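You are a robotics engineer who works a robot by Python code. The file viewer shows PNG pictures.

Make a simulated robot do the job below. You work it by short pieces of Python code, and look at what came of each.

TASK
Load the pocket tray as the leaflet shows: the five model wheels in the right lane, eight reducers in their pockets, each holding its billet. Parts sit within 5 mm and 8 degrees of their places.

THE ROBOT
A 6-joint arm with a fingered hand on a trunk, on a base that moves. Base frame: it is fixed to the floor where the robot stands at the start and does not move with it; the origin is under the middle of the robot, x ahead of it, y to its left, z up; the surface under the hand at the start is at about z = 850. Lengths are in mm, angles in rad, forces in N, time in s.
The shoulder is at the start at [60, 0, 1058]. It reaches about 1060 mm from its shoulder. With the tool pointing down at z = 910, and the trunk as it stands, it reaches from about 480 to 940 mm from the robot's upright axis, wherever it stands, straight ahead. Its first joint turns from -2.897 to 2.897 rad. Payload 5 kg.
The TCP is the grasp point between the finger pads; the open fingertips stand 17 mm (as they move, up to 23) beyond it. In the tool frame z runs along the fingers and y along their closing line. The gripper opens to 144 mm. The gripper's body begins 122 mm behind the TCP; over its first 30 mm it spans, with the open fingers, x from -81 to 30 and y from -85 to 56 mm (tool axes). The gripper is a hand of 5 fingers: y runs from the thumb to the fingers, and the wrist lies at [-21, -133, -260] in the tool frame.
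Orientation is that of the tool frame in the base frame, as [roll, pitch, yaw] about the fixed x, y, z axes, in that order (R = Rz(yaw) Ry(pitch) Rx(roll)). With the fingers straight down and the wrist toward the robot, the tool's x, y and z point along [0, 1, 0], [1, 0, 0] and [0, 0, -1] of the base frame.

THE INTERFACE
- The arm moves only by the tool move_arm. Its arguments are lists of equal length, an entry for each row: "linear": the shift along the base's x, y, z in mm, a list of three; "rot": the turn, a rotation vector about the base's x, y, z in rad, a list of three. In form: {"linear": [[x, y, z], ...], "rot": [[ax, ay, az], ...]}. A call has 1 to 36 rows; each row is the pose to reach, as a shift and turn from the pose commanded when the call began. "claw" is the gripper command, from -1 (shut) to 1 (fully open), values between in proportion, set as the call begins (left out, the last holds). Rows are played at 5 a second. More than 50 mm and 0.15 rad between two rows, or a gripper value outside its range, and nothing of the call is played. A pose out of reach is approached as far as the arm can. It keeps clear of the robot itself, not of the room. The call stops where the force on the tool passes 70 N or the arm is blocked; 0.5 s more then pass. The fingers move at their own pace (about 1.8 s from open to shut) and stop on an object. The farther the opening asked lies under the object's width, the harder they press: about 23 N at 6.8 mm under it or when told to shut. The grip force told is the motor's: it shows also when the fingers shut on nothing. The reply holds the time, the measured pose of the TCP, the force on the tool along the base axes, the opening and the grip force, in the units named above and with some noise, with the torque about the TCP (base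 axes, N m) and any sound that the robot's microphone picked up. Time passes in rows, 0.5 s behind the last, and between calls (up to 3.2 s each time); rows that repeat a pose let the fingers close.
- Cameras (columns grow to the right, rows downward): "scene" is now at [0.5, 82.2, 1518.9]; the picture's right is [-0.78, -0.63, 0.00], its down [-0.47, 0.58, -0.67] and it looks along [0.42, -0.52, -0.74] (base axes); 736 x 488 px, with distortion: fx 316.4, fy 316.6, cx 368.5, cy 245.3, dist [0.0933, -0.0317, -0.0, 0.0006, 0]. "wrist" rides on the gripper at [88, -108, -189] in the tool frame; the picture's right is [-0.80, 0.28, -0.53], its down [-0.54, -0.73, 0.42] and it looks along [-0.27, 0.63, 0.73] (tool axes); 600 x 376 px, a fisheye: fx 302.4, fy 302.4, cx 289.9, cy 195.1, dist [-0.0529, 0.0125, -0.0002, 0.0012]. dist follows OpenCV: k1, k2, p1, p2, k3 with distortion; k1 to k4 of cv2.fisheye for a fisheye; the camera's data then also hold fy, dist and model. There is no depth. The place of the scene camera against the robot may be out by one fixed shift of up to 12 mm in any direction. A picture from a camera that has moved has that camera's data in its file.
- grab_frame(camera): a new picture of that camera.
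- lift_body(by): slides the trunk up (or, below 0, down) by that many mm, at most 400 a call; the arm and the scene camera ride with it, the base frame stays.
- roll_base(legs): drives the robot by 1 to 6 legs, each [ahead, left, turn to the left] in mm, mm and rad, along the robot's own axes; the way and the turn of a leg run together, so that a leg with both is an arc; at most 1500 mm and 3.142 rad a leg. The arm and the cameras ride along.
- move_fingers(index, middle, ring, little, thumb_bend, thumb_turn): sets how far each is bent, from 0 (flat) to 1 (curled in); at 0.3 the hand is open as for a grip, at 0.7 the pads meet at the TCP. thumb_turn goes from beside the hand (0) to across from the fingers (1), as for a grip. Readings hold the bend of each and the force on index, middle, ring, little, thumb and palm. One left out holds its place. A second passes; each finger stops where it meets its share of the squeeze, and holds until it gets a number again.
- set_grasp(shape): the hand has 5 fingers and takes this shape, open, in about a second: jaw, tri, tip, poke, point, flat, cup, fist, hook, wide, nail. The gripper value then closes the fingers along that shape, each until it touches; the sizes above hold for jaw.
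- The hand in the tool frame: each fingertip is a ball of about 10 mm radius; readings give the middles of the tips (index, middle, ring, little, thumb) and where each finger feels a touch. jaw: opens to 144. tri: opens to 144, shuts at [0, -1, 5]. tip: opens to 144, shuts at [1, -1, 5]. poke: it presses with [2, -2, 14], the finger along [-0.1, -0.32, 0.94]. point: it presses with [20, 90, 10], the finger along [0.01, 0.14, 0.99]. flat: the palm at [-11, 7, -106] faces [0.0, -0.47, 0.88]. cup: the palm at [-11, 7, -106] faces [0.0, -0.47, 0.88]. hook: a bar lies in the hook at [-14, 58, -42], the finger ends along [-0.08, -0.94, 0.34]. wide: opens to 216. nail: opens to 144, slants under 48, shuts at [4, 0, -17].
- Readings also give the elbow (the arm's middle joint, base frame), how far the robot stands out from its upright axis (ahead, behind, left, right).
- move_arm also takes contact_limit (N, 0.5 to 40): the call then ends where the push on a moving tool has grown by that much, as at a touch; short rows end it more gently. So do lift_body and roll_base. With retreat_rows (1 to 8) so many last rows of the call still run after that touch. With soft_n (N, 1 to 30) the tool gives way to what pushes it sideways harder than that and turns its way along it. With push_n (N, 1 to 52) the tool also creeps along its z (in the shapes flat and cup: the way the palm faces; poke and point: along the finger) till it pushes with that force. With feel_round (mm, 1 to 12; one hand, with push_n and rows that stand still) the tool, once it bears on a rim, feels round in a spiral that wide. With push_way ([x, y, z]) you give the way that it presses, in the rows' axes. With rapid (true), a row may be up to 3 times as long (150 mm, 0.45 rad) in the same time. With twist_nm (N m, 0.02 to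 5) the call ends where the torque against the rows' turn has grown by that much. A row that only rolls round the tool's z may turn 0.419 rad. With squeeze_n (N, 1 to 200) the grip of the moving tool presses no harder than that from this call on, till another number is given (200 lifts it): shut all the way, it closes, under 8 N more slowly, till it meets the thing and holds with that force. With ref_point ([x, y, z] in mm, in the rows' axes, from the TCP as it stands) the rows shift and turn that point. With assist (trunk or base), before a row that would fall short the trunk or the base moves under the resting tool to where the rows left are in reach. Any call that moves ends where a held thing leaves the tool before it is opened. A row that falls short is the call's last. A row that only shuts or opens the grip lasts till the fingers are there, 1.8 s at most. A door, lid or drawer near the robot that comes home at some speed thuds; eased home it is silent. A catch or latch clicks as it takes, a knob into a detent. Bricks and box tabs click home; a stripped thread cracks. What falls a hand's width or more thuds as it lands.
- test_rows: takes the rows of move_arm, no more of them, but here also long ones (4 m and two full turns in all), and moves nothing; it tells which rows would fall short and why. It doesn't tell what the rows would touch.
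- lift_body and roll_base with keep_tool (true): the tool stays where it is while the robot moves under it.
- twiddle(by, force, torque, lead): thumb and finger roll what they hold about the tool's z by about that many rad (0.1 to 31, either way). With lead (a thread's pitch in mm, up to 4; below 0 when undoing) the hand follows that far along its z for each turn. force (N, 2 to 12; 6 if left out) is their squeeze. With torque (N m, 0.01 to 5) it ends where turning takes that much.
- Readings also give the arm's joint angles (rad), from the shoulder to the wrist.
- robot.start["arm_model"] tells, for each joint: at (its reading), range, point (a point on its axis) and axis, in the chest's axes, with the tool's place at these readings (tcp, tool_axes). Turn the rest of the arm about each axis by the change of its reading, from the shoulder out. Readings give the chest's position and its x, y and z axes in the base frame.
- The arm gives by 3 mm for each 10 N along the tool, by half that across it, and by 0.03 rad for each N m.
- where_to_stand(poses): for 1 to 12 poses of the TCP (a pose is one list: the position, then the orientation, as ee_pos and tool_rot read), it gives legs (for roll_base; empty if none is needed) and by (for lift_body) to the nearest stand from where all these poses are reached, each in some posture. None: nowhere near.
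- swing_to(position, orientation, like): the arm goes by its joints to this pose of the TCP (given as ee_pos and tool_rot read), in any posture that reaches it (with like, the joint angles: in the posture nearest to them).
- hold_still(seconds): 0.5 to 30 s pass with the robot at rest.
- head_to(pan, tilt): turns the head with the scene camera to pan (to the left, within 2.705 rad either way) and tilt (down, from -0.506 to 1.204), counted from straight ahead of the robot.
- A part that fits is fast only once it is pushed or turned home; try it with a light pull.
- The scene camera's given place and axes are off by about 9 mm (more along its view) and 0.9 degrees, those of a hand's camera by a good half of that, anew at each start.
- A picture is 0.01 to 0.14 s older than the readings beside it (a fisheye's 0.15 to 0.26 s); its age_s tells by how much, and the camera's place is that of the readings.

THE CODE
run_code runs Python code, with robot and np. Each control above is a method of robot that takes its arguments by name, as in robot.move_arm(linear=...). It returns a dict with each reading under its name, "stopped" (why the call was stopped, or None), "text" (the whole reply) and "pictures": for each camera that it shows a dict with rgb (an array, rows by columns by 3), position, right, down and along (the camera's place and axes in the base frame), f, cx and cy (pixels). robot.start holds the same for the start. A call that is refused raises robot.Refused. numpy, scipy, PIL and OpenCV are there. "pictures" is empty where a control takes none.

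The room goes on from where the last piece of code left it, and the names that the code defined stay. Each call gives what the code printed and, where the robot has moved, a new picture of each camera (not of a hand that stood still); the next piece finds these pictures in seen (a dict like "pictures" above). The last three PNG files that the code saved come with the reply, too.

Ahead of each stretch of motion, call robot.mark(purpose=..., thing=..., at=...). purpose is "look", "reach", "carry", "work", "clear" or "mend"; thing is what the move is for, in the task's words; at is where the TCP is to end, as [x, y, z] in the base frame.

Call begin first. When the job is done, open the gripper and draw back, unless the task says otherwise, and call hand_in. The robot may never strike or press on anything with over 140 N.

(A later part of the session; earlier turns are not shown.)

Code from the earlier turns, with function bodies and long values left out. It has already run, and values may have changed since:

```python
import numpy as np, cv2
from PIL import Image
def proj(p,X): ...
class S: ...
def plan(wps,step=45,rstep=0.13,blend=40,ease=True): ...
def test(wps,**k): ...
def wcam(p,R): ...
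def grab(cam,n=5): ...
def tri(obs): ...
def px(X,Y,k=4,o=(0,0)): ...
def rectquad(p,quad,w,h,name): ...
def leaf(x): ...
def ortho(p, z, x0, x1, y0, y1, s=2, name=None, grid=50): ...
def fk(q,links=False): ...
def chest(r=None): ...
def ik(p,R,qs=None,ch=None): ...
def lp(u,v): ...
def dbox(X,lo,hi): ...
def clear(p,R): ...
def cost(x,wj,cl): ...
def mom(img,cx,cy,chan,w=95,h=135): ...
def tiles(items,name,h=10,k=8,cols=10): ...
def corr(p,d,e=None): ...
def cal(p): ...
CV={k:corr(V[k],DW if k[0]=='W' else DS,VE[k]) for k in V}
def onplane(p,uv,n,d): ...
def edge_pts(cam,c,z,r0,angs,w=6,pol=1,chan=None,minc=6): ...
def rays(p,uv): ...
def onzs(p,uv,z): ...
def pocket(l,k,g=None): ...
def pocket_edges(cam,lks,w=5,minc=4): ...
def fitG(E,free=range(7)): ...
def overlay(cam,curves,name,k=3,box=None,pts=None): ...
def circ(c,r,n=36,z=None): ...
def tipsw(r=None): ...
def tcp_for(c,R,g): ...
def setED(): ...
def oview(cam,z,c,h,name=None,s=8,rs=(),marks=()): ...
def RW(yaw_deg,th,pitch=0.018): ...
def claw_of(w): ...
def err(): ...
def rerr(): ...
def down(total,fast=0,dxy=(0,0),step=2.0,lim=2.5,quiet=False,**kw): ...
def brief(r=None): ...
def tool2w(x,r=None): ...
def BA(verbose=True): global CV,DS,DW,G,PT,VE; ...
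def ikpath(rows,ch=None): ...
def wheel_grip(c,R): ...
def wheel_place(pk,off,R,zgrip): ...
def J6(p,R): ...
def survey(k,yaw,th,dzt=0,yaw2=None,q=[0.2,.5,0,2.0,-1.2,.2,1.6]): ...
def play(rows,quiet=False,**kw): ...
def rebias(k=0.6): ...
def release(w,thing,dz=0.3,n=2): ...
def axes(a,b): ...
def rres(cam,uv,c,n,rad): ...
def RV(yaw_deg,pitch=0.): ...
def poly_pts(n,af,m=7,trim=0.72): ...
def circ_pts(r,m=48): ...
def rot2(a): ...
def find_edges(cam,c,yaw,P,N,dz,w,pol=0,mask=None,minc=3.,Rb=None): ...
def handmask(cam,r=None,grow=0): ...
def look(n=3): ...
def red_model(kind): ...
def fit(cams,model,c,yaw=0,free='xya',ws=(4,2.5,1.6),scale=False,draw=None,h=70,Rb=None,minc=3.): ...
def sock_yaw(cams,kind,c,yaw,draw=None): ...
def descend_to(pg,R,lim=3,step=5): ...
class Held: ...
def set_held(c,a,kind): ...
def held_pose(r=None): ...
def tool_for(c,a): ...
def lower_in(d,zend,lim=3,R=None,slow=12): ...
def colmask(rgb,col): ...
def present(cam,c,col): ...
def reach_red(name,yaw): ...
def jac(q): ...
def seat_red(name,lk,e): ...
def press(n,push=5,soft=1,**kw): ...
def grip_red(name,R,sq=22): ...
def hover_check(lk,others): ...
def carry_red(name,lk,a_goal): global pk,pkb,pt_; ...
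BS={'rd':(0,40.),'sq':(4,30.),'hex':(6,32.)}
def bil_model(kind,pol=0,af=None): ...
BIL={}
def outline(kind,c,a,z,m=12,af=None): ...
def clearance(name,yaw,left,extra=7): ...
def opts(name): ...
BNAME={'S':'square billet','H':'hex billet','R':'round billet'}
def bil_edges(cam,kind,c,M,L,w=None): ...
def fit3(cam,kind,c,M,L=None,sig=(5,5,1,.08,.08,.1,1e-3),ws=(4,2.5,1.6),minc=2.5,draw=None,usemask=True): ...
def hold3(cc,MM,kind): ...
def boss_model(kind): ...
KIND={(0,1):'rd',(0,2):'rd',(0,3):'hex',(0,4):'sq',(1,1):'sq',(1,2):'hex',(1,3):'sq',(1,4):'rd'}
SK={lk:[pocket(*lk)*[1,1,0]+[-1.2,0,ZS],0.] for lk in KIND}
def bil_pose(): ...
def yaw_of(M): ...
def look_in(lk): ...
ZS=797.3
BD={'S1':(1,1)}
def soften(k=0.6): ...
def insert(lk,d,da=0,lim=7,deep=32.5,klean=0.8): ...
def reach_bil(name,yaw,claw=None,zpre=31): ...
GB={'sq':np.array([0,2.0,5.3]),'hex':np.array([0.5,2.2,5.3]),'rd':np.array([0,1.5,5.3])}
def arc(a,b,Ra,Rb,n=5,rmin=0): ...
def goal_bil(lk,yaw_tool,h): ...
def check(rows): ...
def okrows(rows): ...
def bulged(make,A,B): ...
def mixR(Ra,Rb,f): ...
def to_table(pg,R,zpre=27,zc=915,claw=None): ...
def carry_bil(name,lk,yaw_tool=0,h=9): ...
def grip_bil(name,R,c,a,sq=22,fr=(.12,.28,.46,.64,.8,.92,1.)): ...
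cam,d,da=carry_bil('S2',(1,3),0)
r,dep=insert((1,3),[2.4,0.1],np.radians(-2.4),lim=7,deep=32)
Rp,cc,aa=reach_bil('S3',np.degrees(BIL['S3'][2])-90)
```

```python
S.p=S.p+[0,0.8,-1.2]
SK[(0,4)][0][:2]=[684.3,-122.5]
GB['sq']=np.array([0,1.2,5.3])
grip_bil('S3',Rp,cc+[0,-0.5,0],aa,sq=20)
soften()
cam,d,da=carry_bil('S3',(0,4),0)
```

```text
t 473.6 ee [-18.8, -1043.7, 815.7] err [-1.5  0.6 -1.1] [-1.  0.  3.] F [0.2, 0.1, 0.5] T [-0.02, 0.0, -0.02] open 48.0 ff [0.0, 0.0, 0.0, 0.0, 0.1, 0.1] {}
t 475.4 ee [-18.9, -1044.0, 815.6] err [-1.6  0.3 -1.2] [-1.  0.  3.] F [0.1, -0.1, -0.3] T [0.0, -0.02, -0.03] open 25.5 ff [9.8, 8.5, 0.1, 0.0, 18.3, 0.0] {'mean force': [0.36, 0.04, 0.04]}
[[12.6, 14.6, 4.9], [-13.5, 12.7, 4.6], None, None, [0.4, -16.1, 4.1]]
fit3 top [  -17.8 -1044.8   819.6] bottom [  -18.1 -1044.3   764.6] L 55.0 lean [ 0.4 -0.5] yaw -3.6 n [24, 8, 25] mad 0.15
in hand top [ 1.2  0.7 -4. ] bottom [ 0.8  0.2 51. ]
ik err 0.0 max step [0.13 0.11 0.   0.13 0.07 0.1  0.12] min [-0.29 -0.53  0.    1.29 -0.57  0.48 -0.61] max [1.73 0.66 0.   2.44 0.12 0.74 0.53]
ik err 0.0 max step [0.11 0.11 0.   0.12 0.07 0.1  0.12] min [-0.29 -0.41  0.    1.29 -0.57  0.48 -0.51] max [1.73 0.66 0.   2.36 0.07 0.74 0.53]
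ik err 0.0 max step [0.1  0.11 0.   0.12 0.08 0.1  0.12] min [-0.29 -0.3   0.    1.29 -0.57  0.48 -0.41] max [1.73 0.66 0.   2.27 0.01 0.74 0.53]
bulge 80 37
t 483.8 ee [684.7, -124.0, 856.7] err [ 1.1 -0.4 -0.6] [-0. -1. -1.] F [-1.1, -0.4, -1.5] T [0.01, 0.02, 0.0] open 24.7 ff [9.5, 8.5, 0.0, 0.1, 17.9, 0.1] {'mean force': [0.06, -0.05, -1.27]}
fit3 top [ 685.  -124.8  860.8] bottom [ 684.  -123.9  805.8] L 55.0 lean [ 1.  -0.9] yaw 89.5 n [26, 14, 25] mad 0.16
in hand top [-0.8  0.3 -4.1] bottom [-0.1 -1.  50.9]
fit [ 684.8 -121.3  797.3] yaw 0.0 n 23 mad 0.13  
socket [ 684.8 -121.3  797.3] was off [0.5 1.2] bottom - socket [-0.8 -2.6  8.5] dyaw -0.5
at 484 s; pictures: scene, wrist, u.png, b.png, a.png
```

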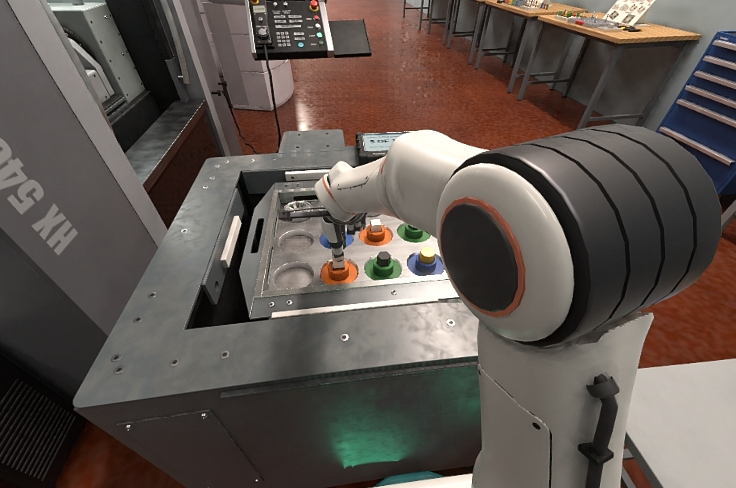

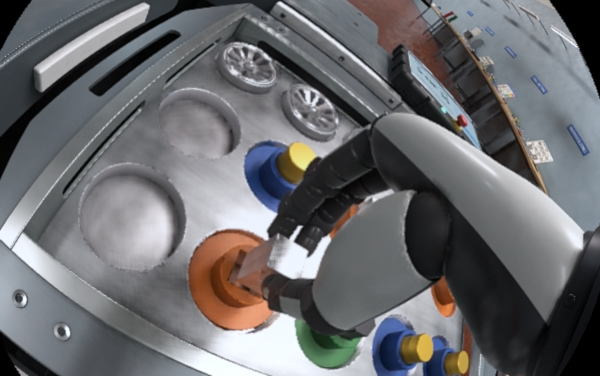

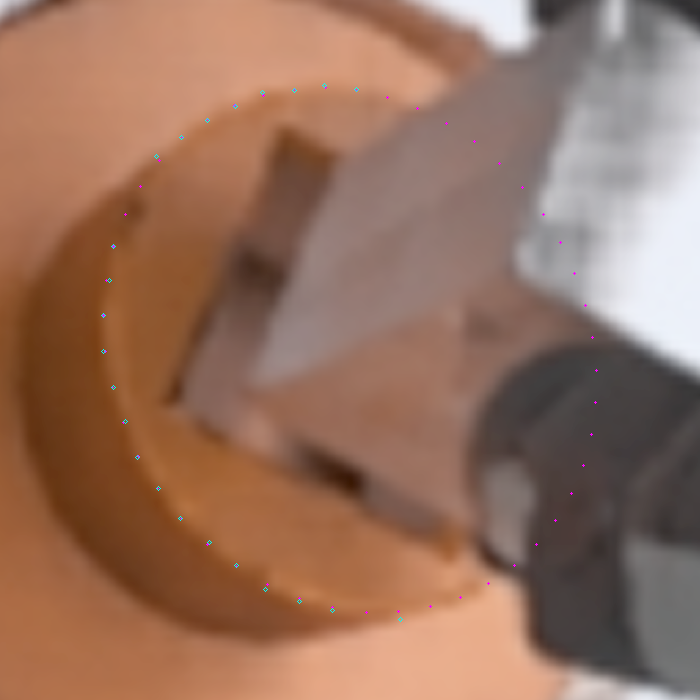

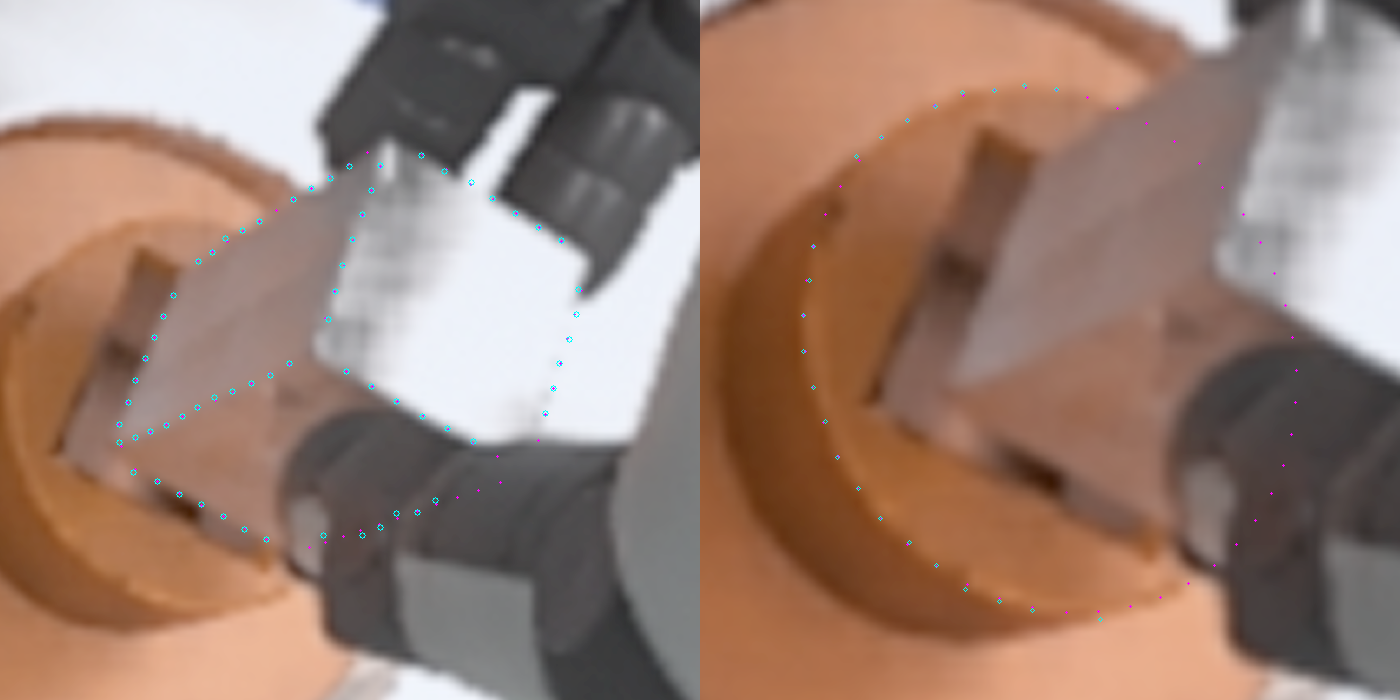

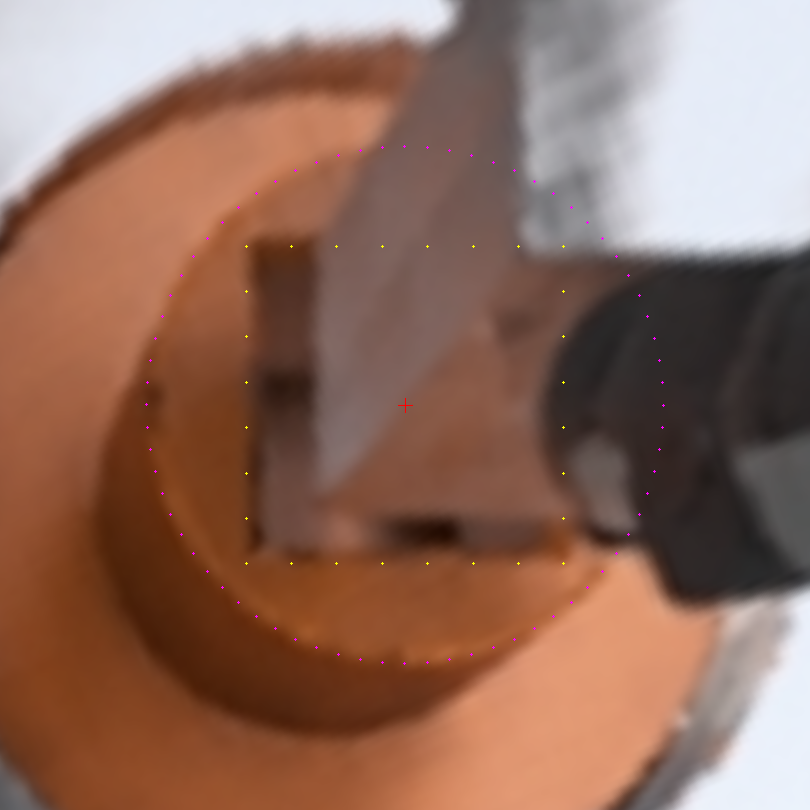

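```python
CV['T11']=cam
r,dep=insert((0,4),[1.7,1.8],np.radians(-0.5),lim=7,deep=32)
print(dep,r['touch'])
assert dep>27.5
BD['S3']=(0,4)
release(60,BNAME['S'],dz=2,n=2)
E=np.array([600,-560,1010.]); robot.mark(purpose="clear",thing="pocket tray",at=E.tolist())
rows=plan([(S.p+[0,0,70],S.R),(S.p+[-10,-80,150],RV(-3)),(E,RV(-12))],step=44,blend=50)+[(E,RV(-12))]
check(rows)
r=play(rows[:3]+rows[3:],claw=1.0) if False else None
print(len(rows))
```

```text
t 486.3 ee [684.7, -121.6, 818.7] err [ 0.1 -0.4  2.4] [-1.  0.  2.] F [-0.4, -3.2, 3.4] T [-0.01, 0.07, -0.01] open 24.8 ff [9.8, 8.6, 0.0, 0.1, 19.1, 0.0] {}
foot - socket [ -0.1  -0.9 -29.5]
29.51673991247037 [[11.6, 14.1, 5.0], [-12.1, 13.8, 5.2], None, None, [-0.8, -15.9, 4.6]]
t 487.2 ee [684.6, -121.4, 817.2] err [ 0.  -0.2 -1.1] [1. 2. 1.] F [-0.6, -0.6, 0.6] T [-0.03, 0.01, 0.0] open 31.2 ff [0.0, 0.1, 0.0, 0.0, 0.0, 0.1] {}
16
at 488 s; pictures: scene, wrist
```

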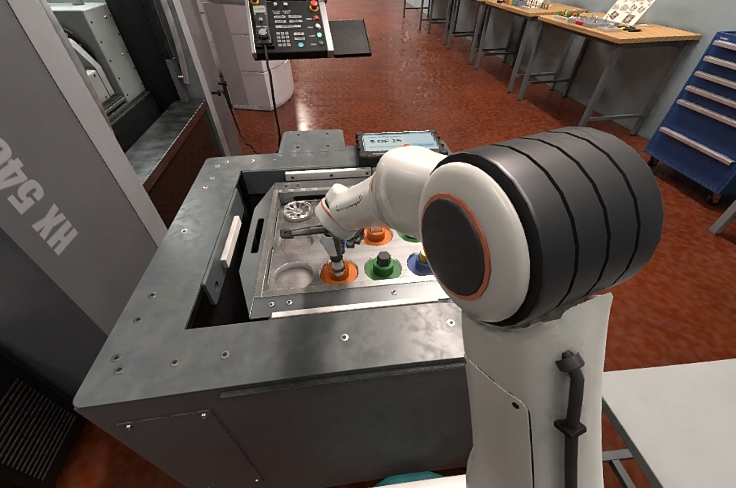

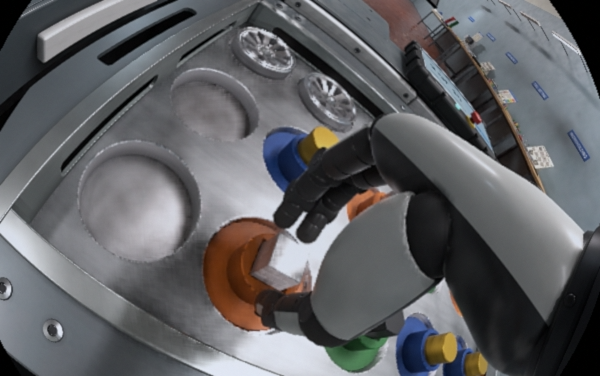

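```python
r=play(rows,claw=1.0)
cam=look(5); CV['F']=cam
ortho(cam,797.3,590,1060,-580,70,2.2,'a.png',grid=0)
sc=grab('scene',5); Image.fromarray(sc['rgb']).crop((230,165,545,330)).resize((1575,825),Image.BICUBIC).save('b.png')
```

```text
t 491.9 ee [600.1, -561.8, 1009.6] err [ 0.1 -1.8 -0.4] [1. 0. 4.] F [-0.1, 0.7, -0.2] T [-0.01, 0.02, -0.04] open 141.3 ff [0.0, 0.1, 0.1, 0.1, 0.1, 0.0] {}
at 492 s; pictures: scene, wrist, a.png, b.png
```

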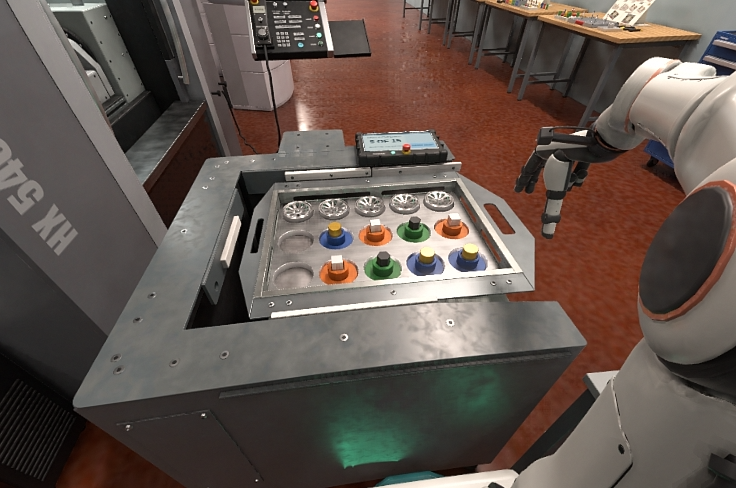

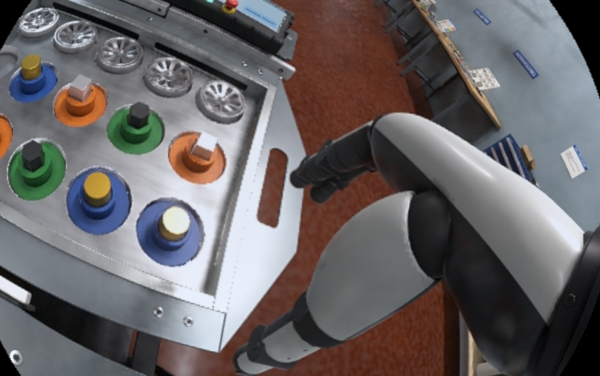

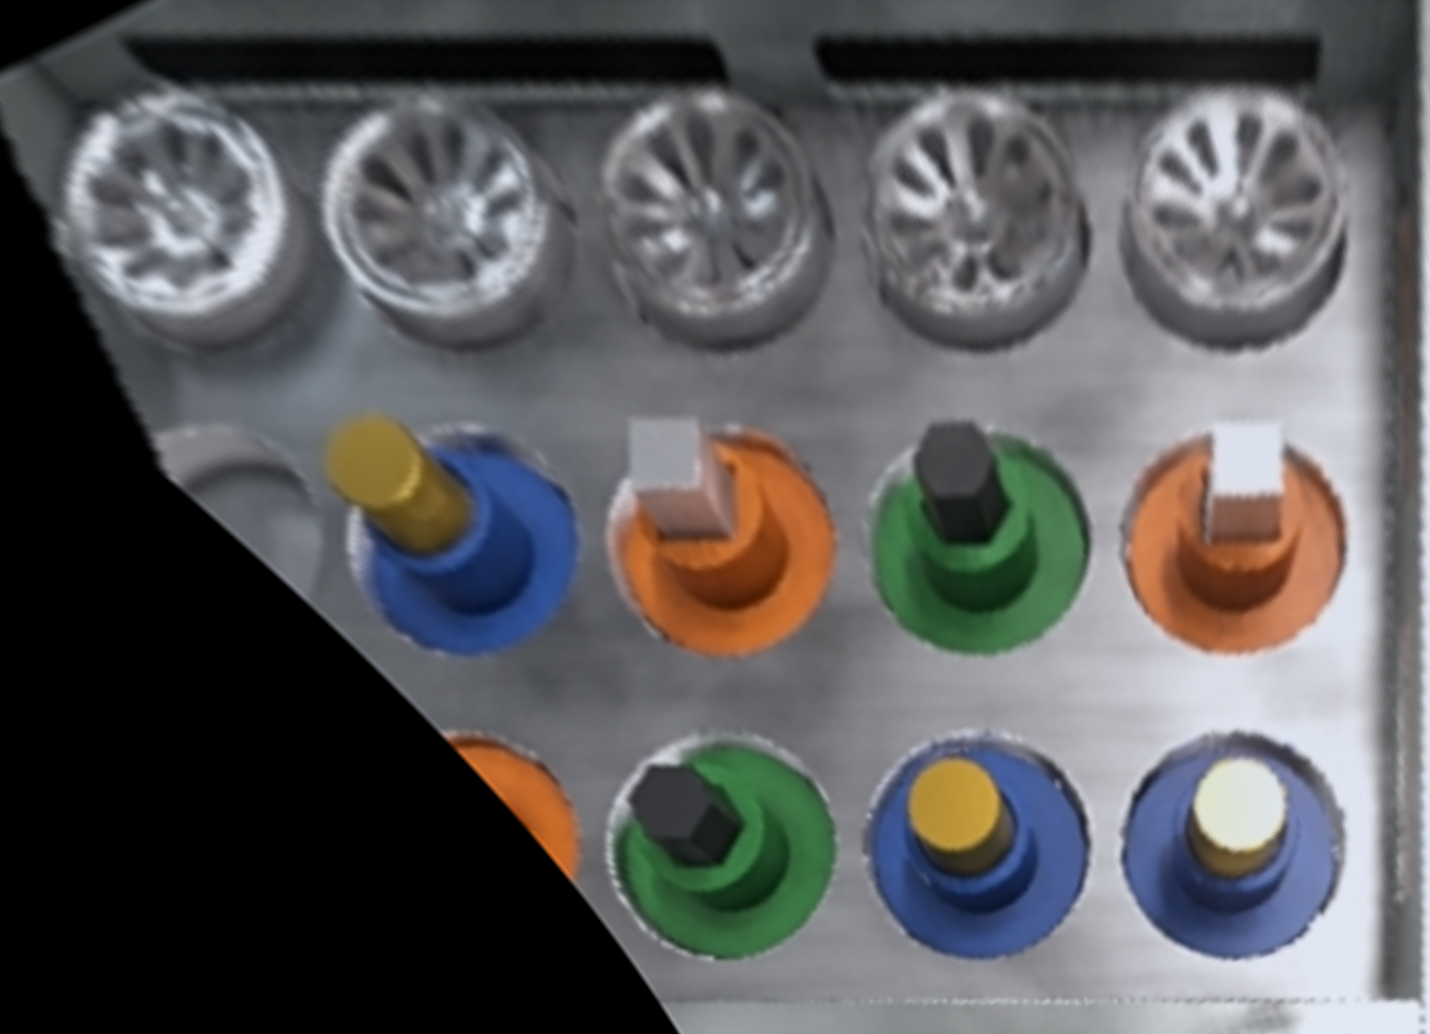

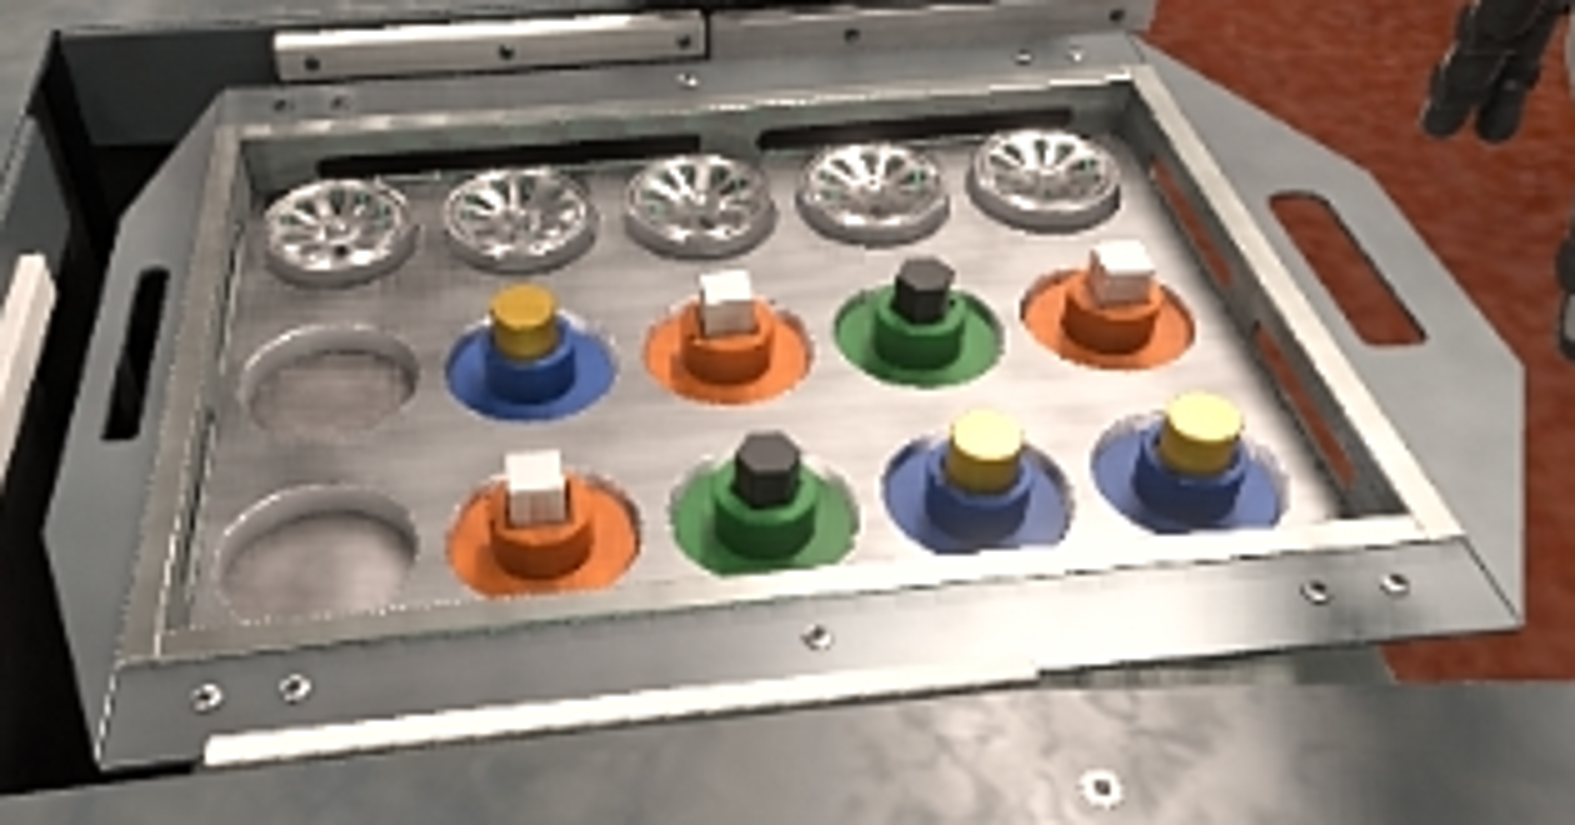

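```python
cam=CV['F']
for lk in sorted(KIND):
    if lk==(0,4): continue
    k=KIND[lk]; p=pocket(*lk)*[1,1,0]+[0,0,822.3]
    c,a=fit([cam],bil_model(k),p,0,free='xy'+('' if k=='rd' else 'a'),ws=(4,2.5,1.5),minc=1.5); print('   ',lk,k,'off',(c-p)[:2].round(1),'turn',round(np.degrees(a),1))
for lk,cs in [((0,2),['F','T9']),((0,3),['F','T9']),((1,2),['F','T9']),((1,4),['F','T10']),((1,1),['F','T9']),((0,1),['F','T11'])]:
    k=KIND[lk]; p=pocket(*lk)*[1,1,0]+[0,0,822.3]
    c,a=fit([CV[n] for n in cs],bil_model(k),p,0,free='xyz',ws=(4,2.5,1.5),minc=1.5); print('   two views',lk,(c-p).round(1))
Image.fromarray(CV['W4']['rgb']).resize((1800,1128),Image.BICUBIC).save('a.png')
```

```text
fit [ 683.3 -491.8  822.3] yaw 0.0 n 32 mad 0.4  
    (0, 1) rd off [-1.8  2.9] turn 0.0
fit [ 682.9 -369.9  822.3] yaw 0.0 n 28 mad 0.36  
    (0, 2) rd off [-2.1  1.1] turn 0.0
fit [ 685.  -248.   822.3] yaw -3.1 n 36 mad 0.35  
    (0, 3) hex off [ 0.1 -0.6] turn -3.1
fit [ 830.6 -494.4  822.3] yaw -1.0 n 28 mad 0.36  
    (1, 1) sq off [1.3 0.1] turn -1.0
fit [ 830.3 -369.1  822.3] yaw 3.1 n 35 mad 0.34  
    (1, 2) hex off [1.1 1.8] turn 3.1
fit [ 832.4 -246.2  822.3] yaw 0.8 n 27 mad 0.11  
    (1, 3) sq off [3.3 1.2] turn 0.8
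fit [ 828.8 -122.4  822.3] yaw 0.0 n 32 mad 0.28  
    (1, 4) rd off [-0.2  1.3] turn 0.0
fit [ 685.4 -369.3  817.1] yaw 0.0 n 63 mad 0.21  
   two views (0, 2) [ 0.4  1.8 -5.2]
fit [ 686.2 -245.3  819.1] yaw 0.0 n 67 mad 0.34  
   two views (0, 3) [ 1.2  2.2 -3.2]
fit [ 826.7 -370.2  826.9] yaw 0.0 n 66 mad 0.41  
   two views (1, 2) [-2.5  0.7  4.6]
fit [ 832.  -119.9  818.8] yaw 0.0 n 71 mad 0.29  
   two views (1, 4) [ 2.9  3.9 -3.5]
fit [ 823.6 -493.4  830.4] yaw 0.0 n 56 mad 0.3  
   two views (1, 1) [-5.7  1.2  8.1]
fit [ 687.7 -492.4  811.9] yaw 0.0 n 36 mad 0.28  
   two views (0, 1) [  2.6   2.2 -10.4]
at 492 s; pictures: a.png
```

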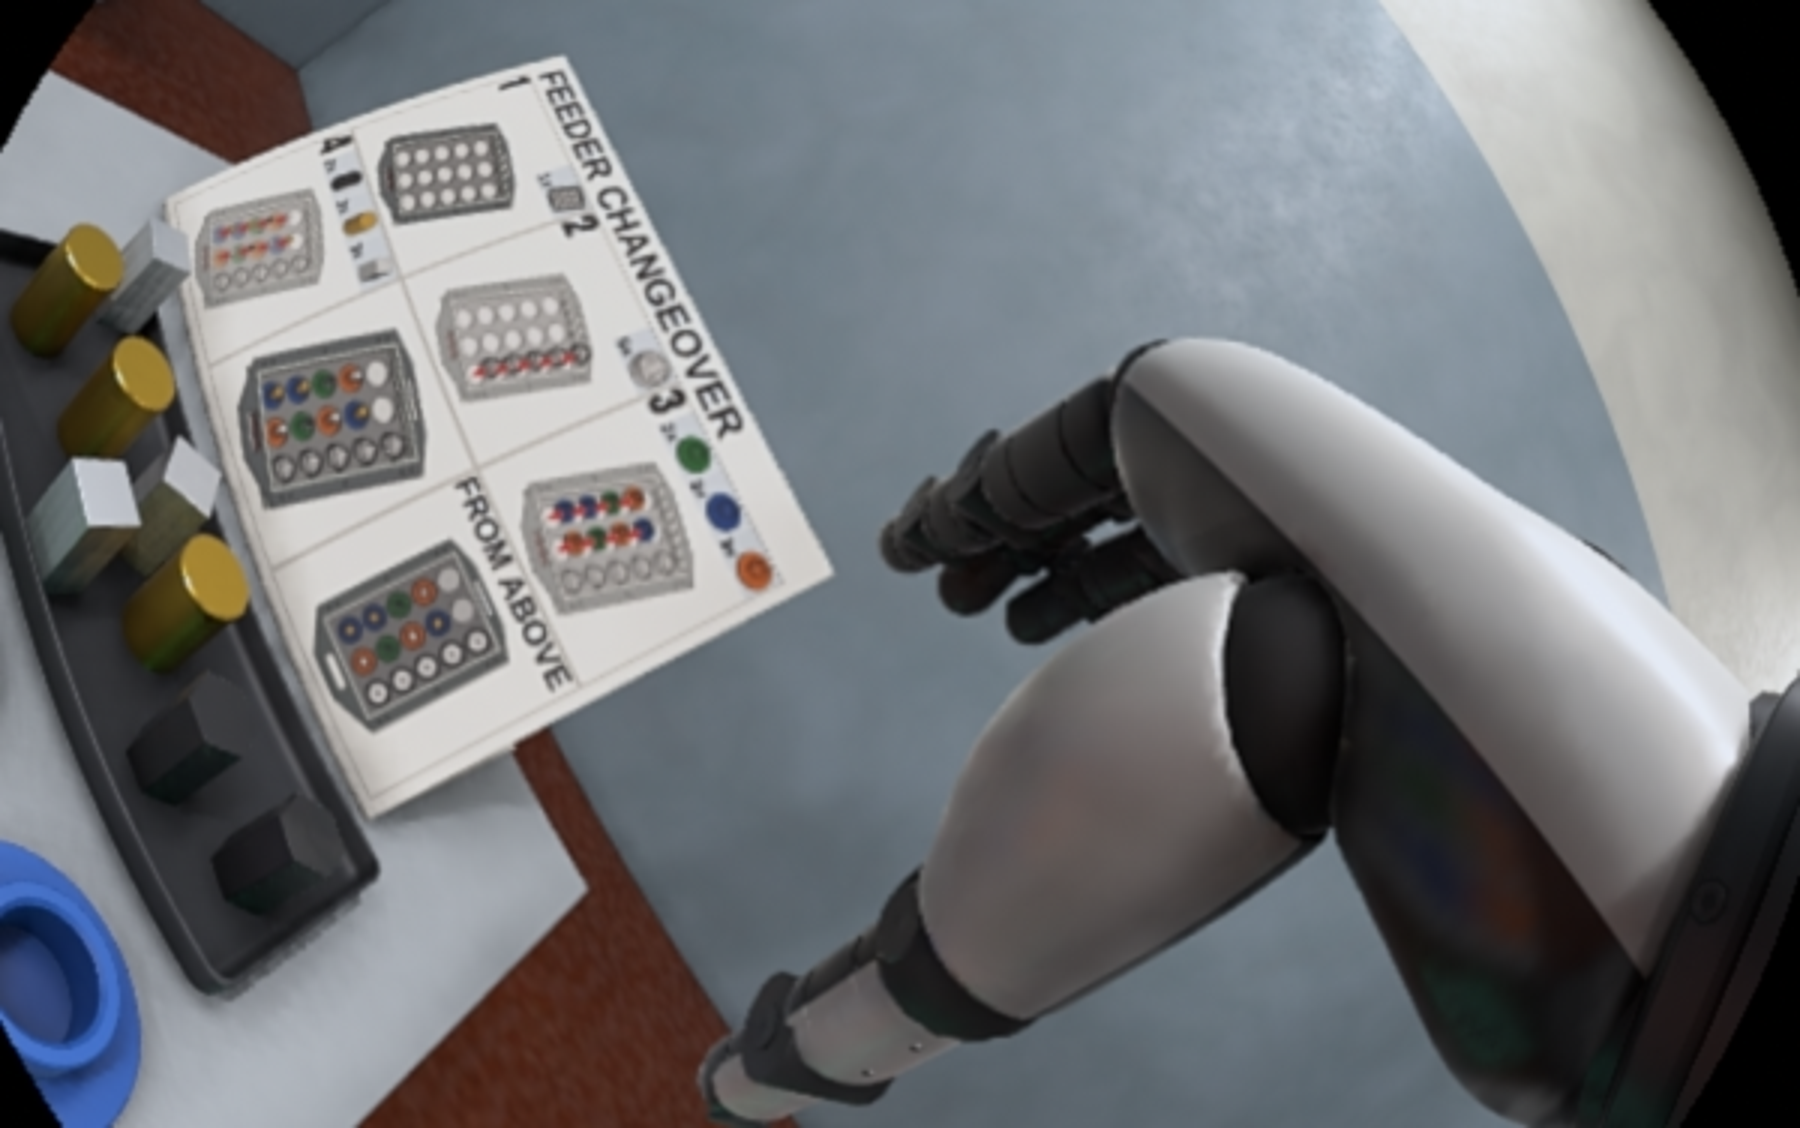

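```python
cam=CV['F']; T=[]
for lk in sorted(KIND):
    if lk==(0,4): continue
    k=KIND[lk]; p=pocket(*lk)*[1,1,0]+[0,0,822.3]
    c,a=fit([cam],bil_model(k),p,0,free='xy'+('' if k=='rd' else 'a'),ws=(4,2.5,1.5),minc=1.5)
    m=np.zeros(cam['mask'].shape,np.uint8); O=np.vstack([outline(k,c,a,z,3,af=BS[k][1]+2) for z in (823,ZS)]); cv2.fillConvexPoly(m,cv2.convexHull(np.int32(np.round(proj(cam,O)))),1)
    c2=dict(cam); c2['mask']=m>0
    s,_=fit([c2],boss_model(k)[:1],np.r_[c[:2],ZS],0,free='xy',ws=(2.5,1.8,1.4),minc=1.5,draw='t.png')
    T.append(cv2.resize(np.array(Image.open('t.png')),(350,350),interpolation=cv2.INTER_AREA))
    o=cam['position']; d=c-o; t=((s-o)[:2]@d[:2])/(d[:2]@d[:2]); print('   ',lk,'reducer off',(s-p)[:2].round(1),'billet above it',round((o+d*t)[2]-ZS,1))
Image.fromarray(np.vstack([np.hstack(T[:4]),np.hstack(T[4:]+[T[0]*0])])).save('a.png')
```

```text
fit [ 683.3 -491.8  822.3] yaw 0.0 n 32 mad 0.4  
fit [ 683.  -490.9  797.3] yaw 0.0 n 21 mad 0.27  
    (0, 1) reducer off [-2.1  3.8] billet above it 25.9
fit [ 682.9 -369.9  822.3] yaw 0.0 n 28 mad 0.36  
fit [ 683.3 -369.6  797.3] yaw 0.0 n 27 mad 0.33  
    (0, 2) reducer off [-1.7  1.5] billet above it 23.9
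fit [ 685.  -248.   822.3] yaw -3.1 n 36 mad 0.35  
fit [ 683.8 -248.5  797.3] yaw 0.0 n 31 mad 0.19  
    (0, 3) reducer off [-1.1 -1. ] billet above it 26.5
fit [ 830.6 -494.4  822.3] yaw -1.0 n 28 mad 0.36  
fit [ 829.4 -494.1  797.3] yaw 0.0 n 33 mad 0.35  
    (1, 1) reducer off [0.1 0.5] billet above it 26.4
fit [ 830.3 -369.1  822.3] yaw 3.1 n 35 mad 0.34  
fit [ 829.2 -369.1  797.3] yaw 0.0 n 30 mad 0.23  
    (1, 2) reducer off [-0.1  1.9] billet above it 26.2
fit [ 832.4 -246.2  822.3] yaw 0.8 n 27 mad 0.11  
fit [ 830.6 -247.8  797.3] yaw 0.0 n 31 mad 0.2  
    (1, 3) reducer off [ 1.5 -0.4] billet above it 27.4
fit [ 828.8 -122.4  822.3] yaw 0.0 n 32 mad 0.28  
fit [ 828.1 -124.2  797.3] yaw 0.0 n 26 mad 0.24  
    (1, 4) reducer off [-1.  -0.4] billet above it 26.5
at 492 s; pictures: t.png, a.png
```

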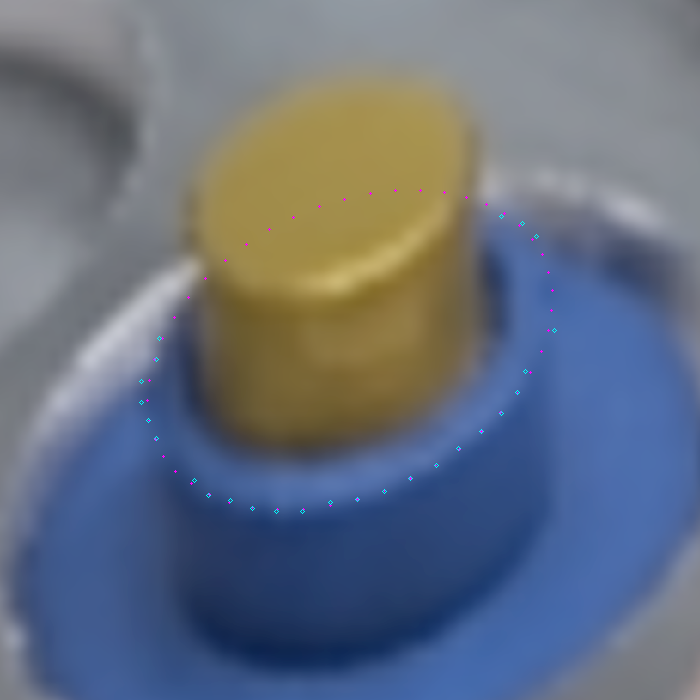

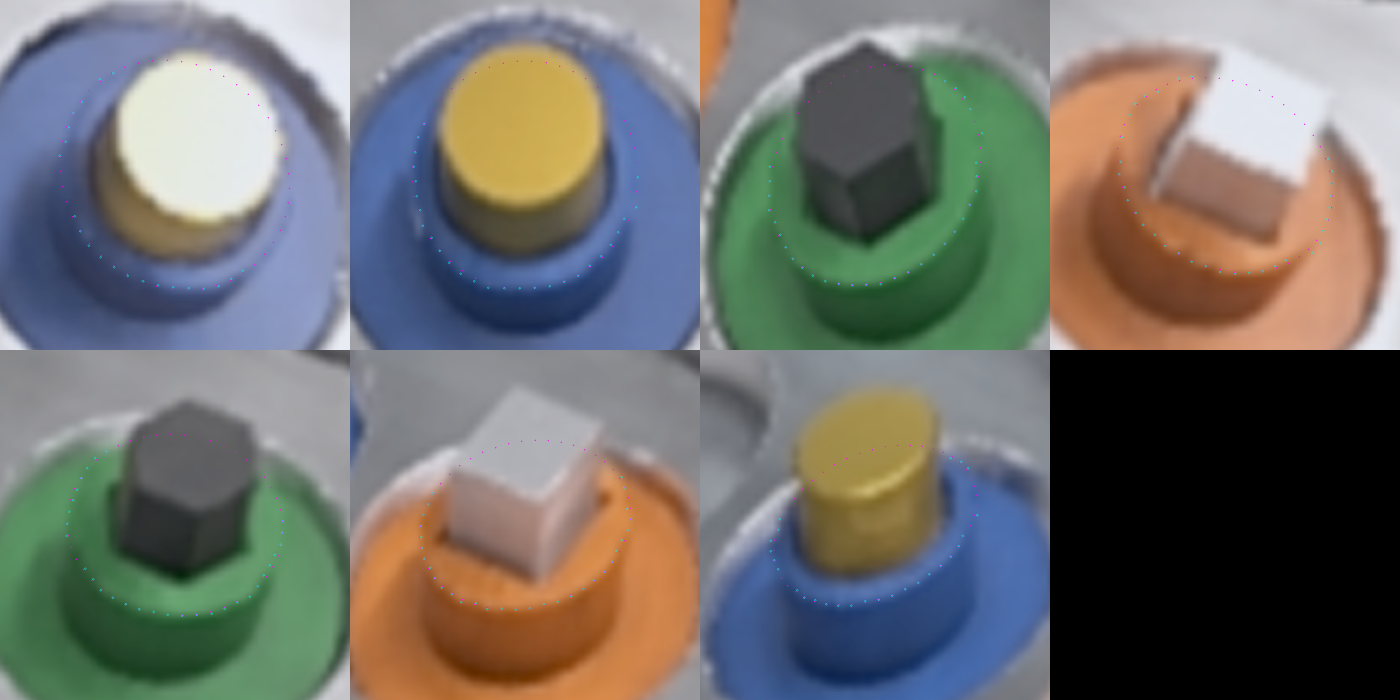

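```python
for lk in [(0,1),(0,2)]:
    p=pocket(*lk); c,_=fit([cam],[(*circ_pts(55,72),0,0)],p,0,free='xy',ws=(4,2.5,1.6),scale=True); print(lk,'pocket rim off',(c-p)[:2].round(1))
ims=[oview(cam,775,pocket(0,1),70,None,s=6,rs=()),oview(cam,775,pocket(0,2),70,None,s=6,rs=())]
Image.fromarray(np.hstack(ims)).save('a.png')
```

```text
fit [ 684.4 -492.6  775. ] yaw 0.0 n 70 mad 0.25 ('grow', array([-1.])) 
(0, 1) pocket rim off [-0.7  2.1]
fit [ 683.5 -370.5  775. ] yaw 0.0 n 67 mad 0.24 ('grow', array([-1.48])) 
(0, 2) pocket rim off [-1.5  0.5]
at 492 s; pictures: a.png
```

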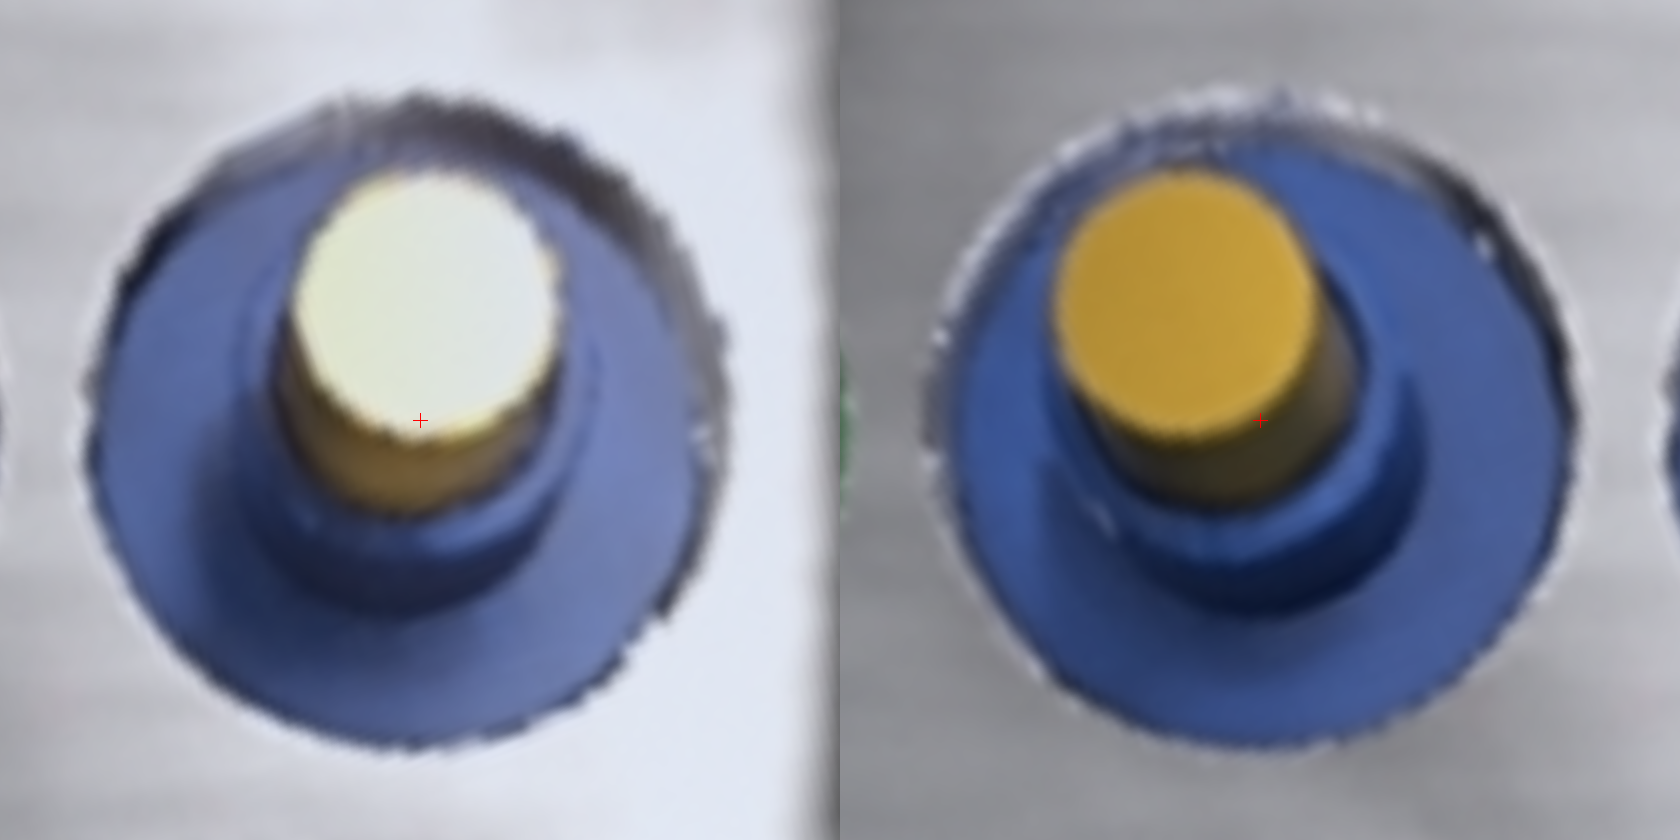

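Request:
hand_in()

```text
Handed in.
```

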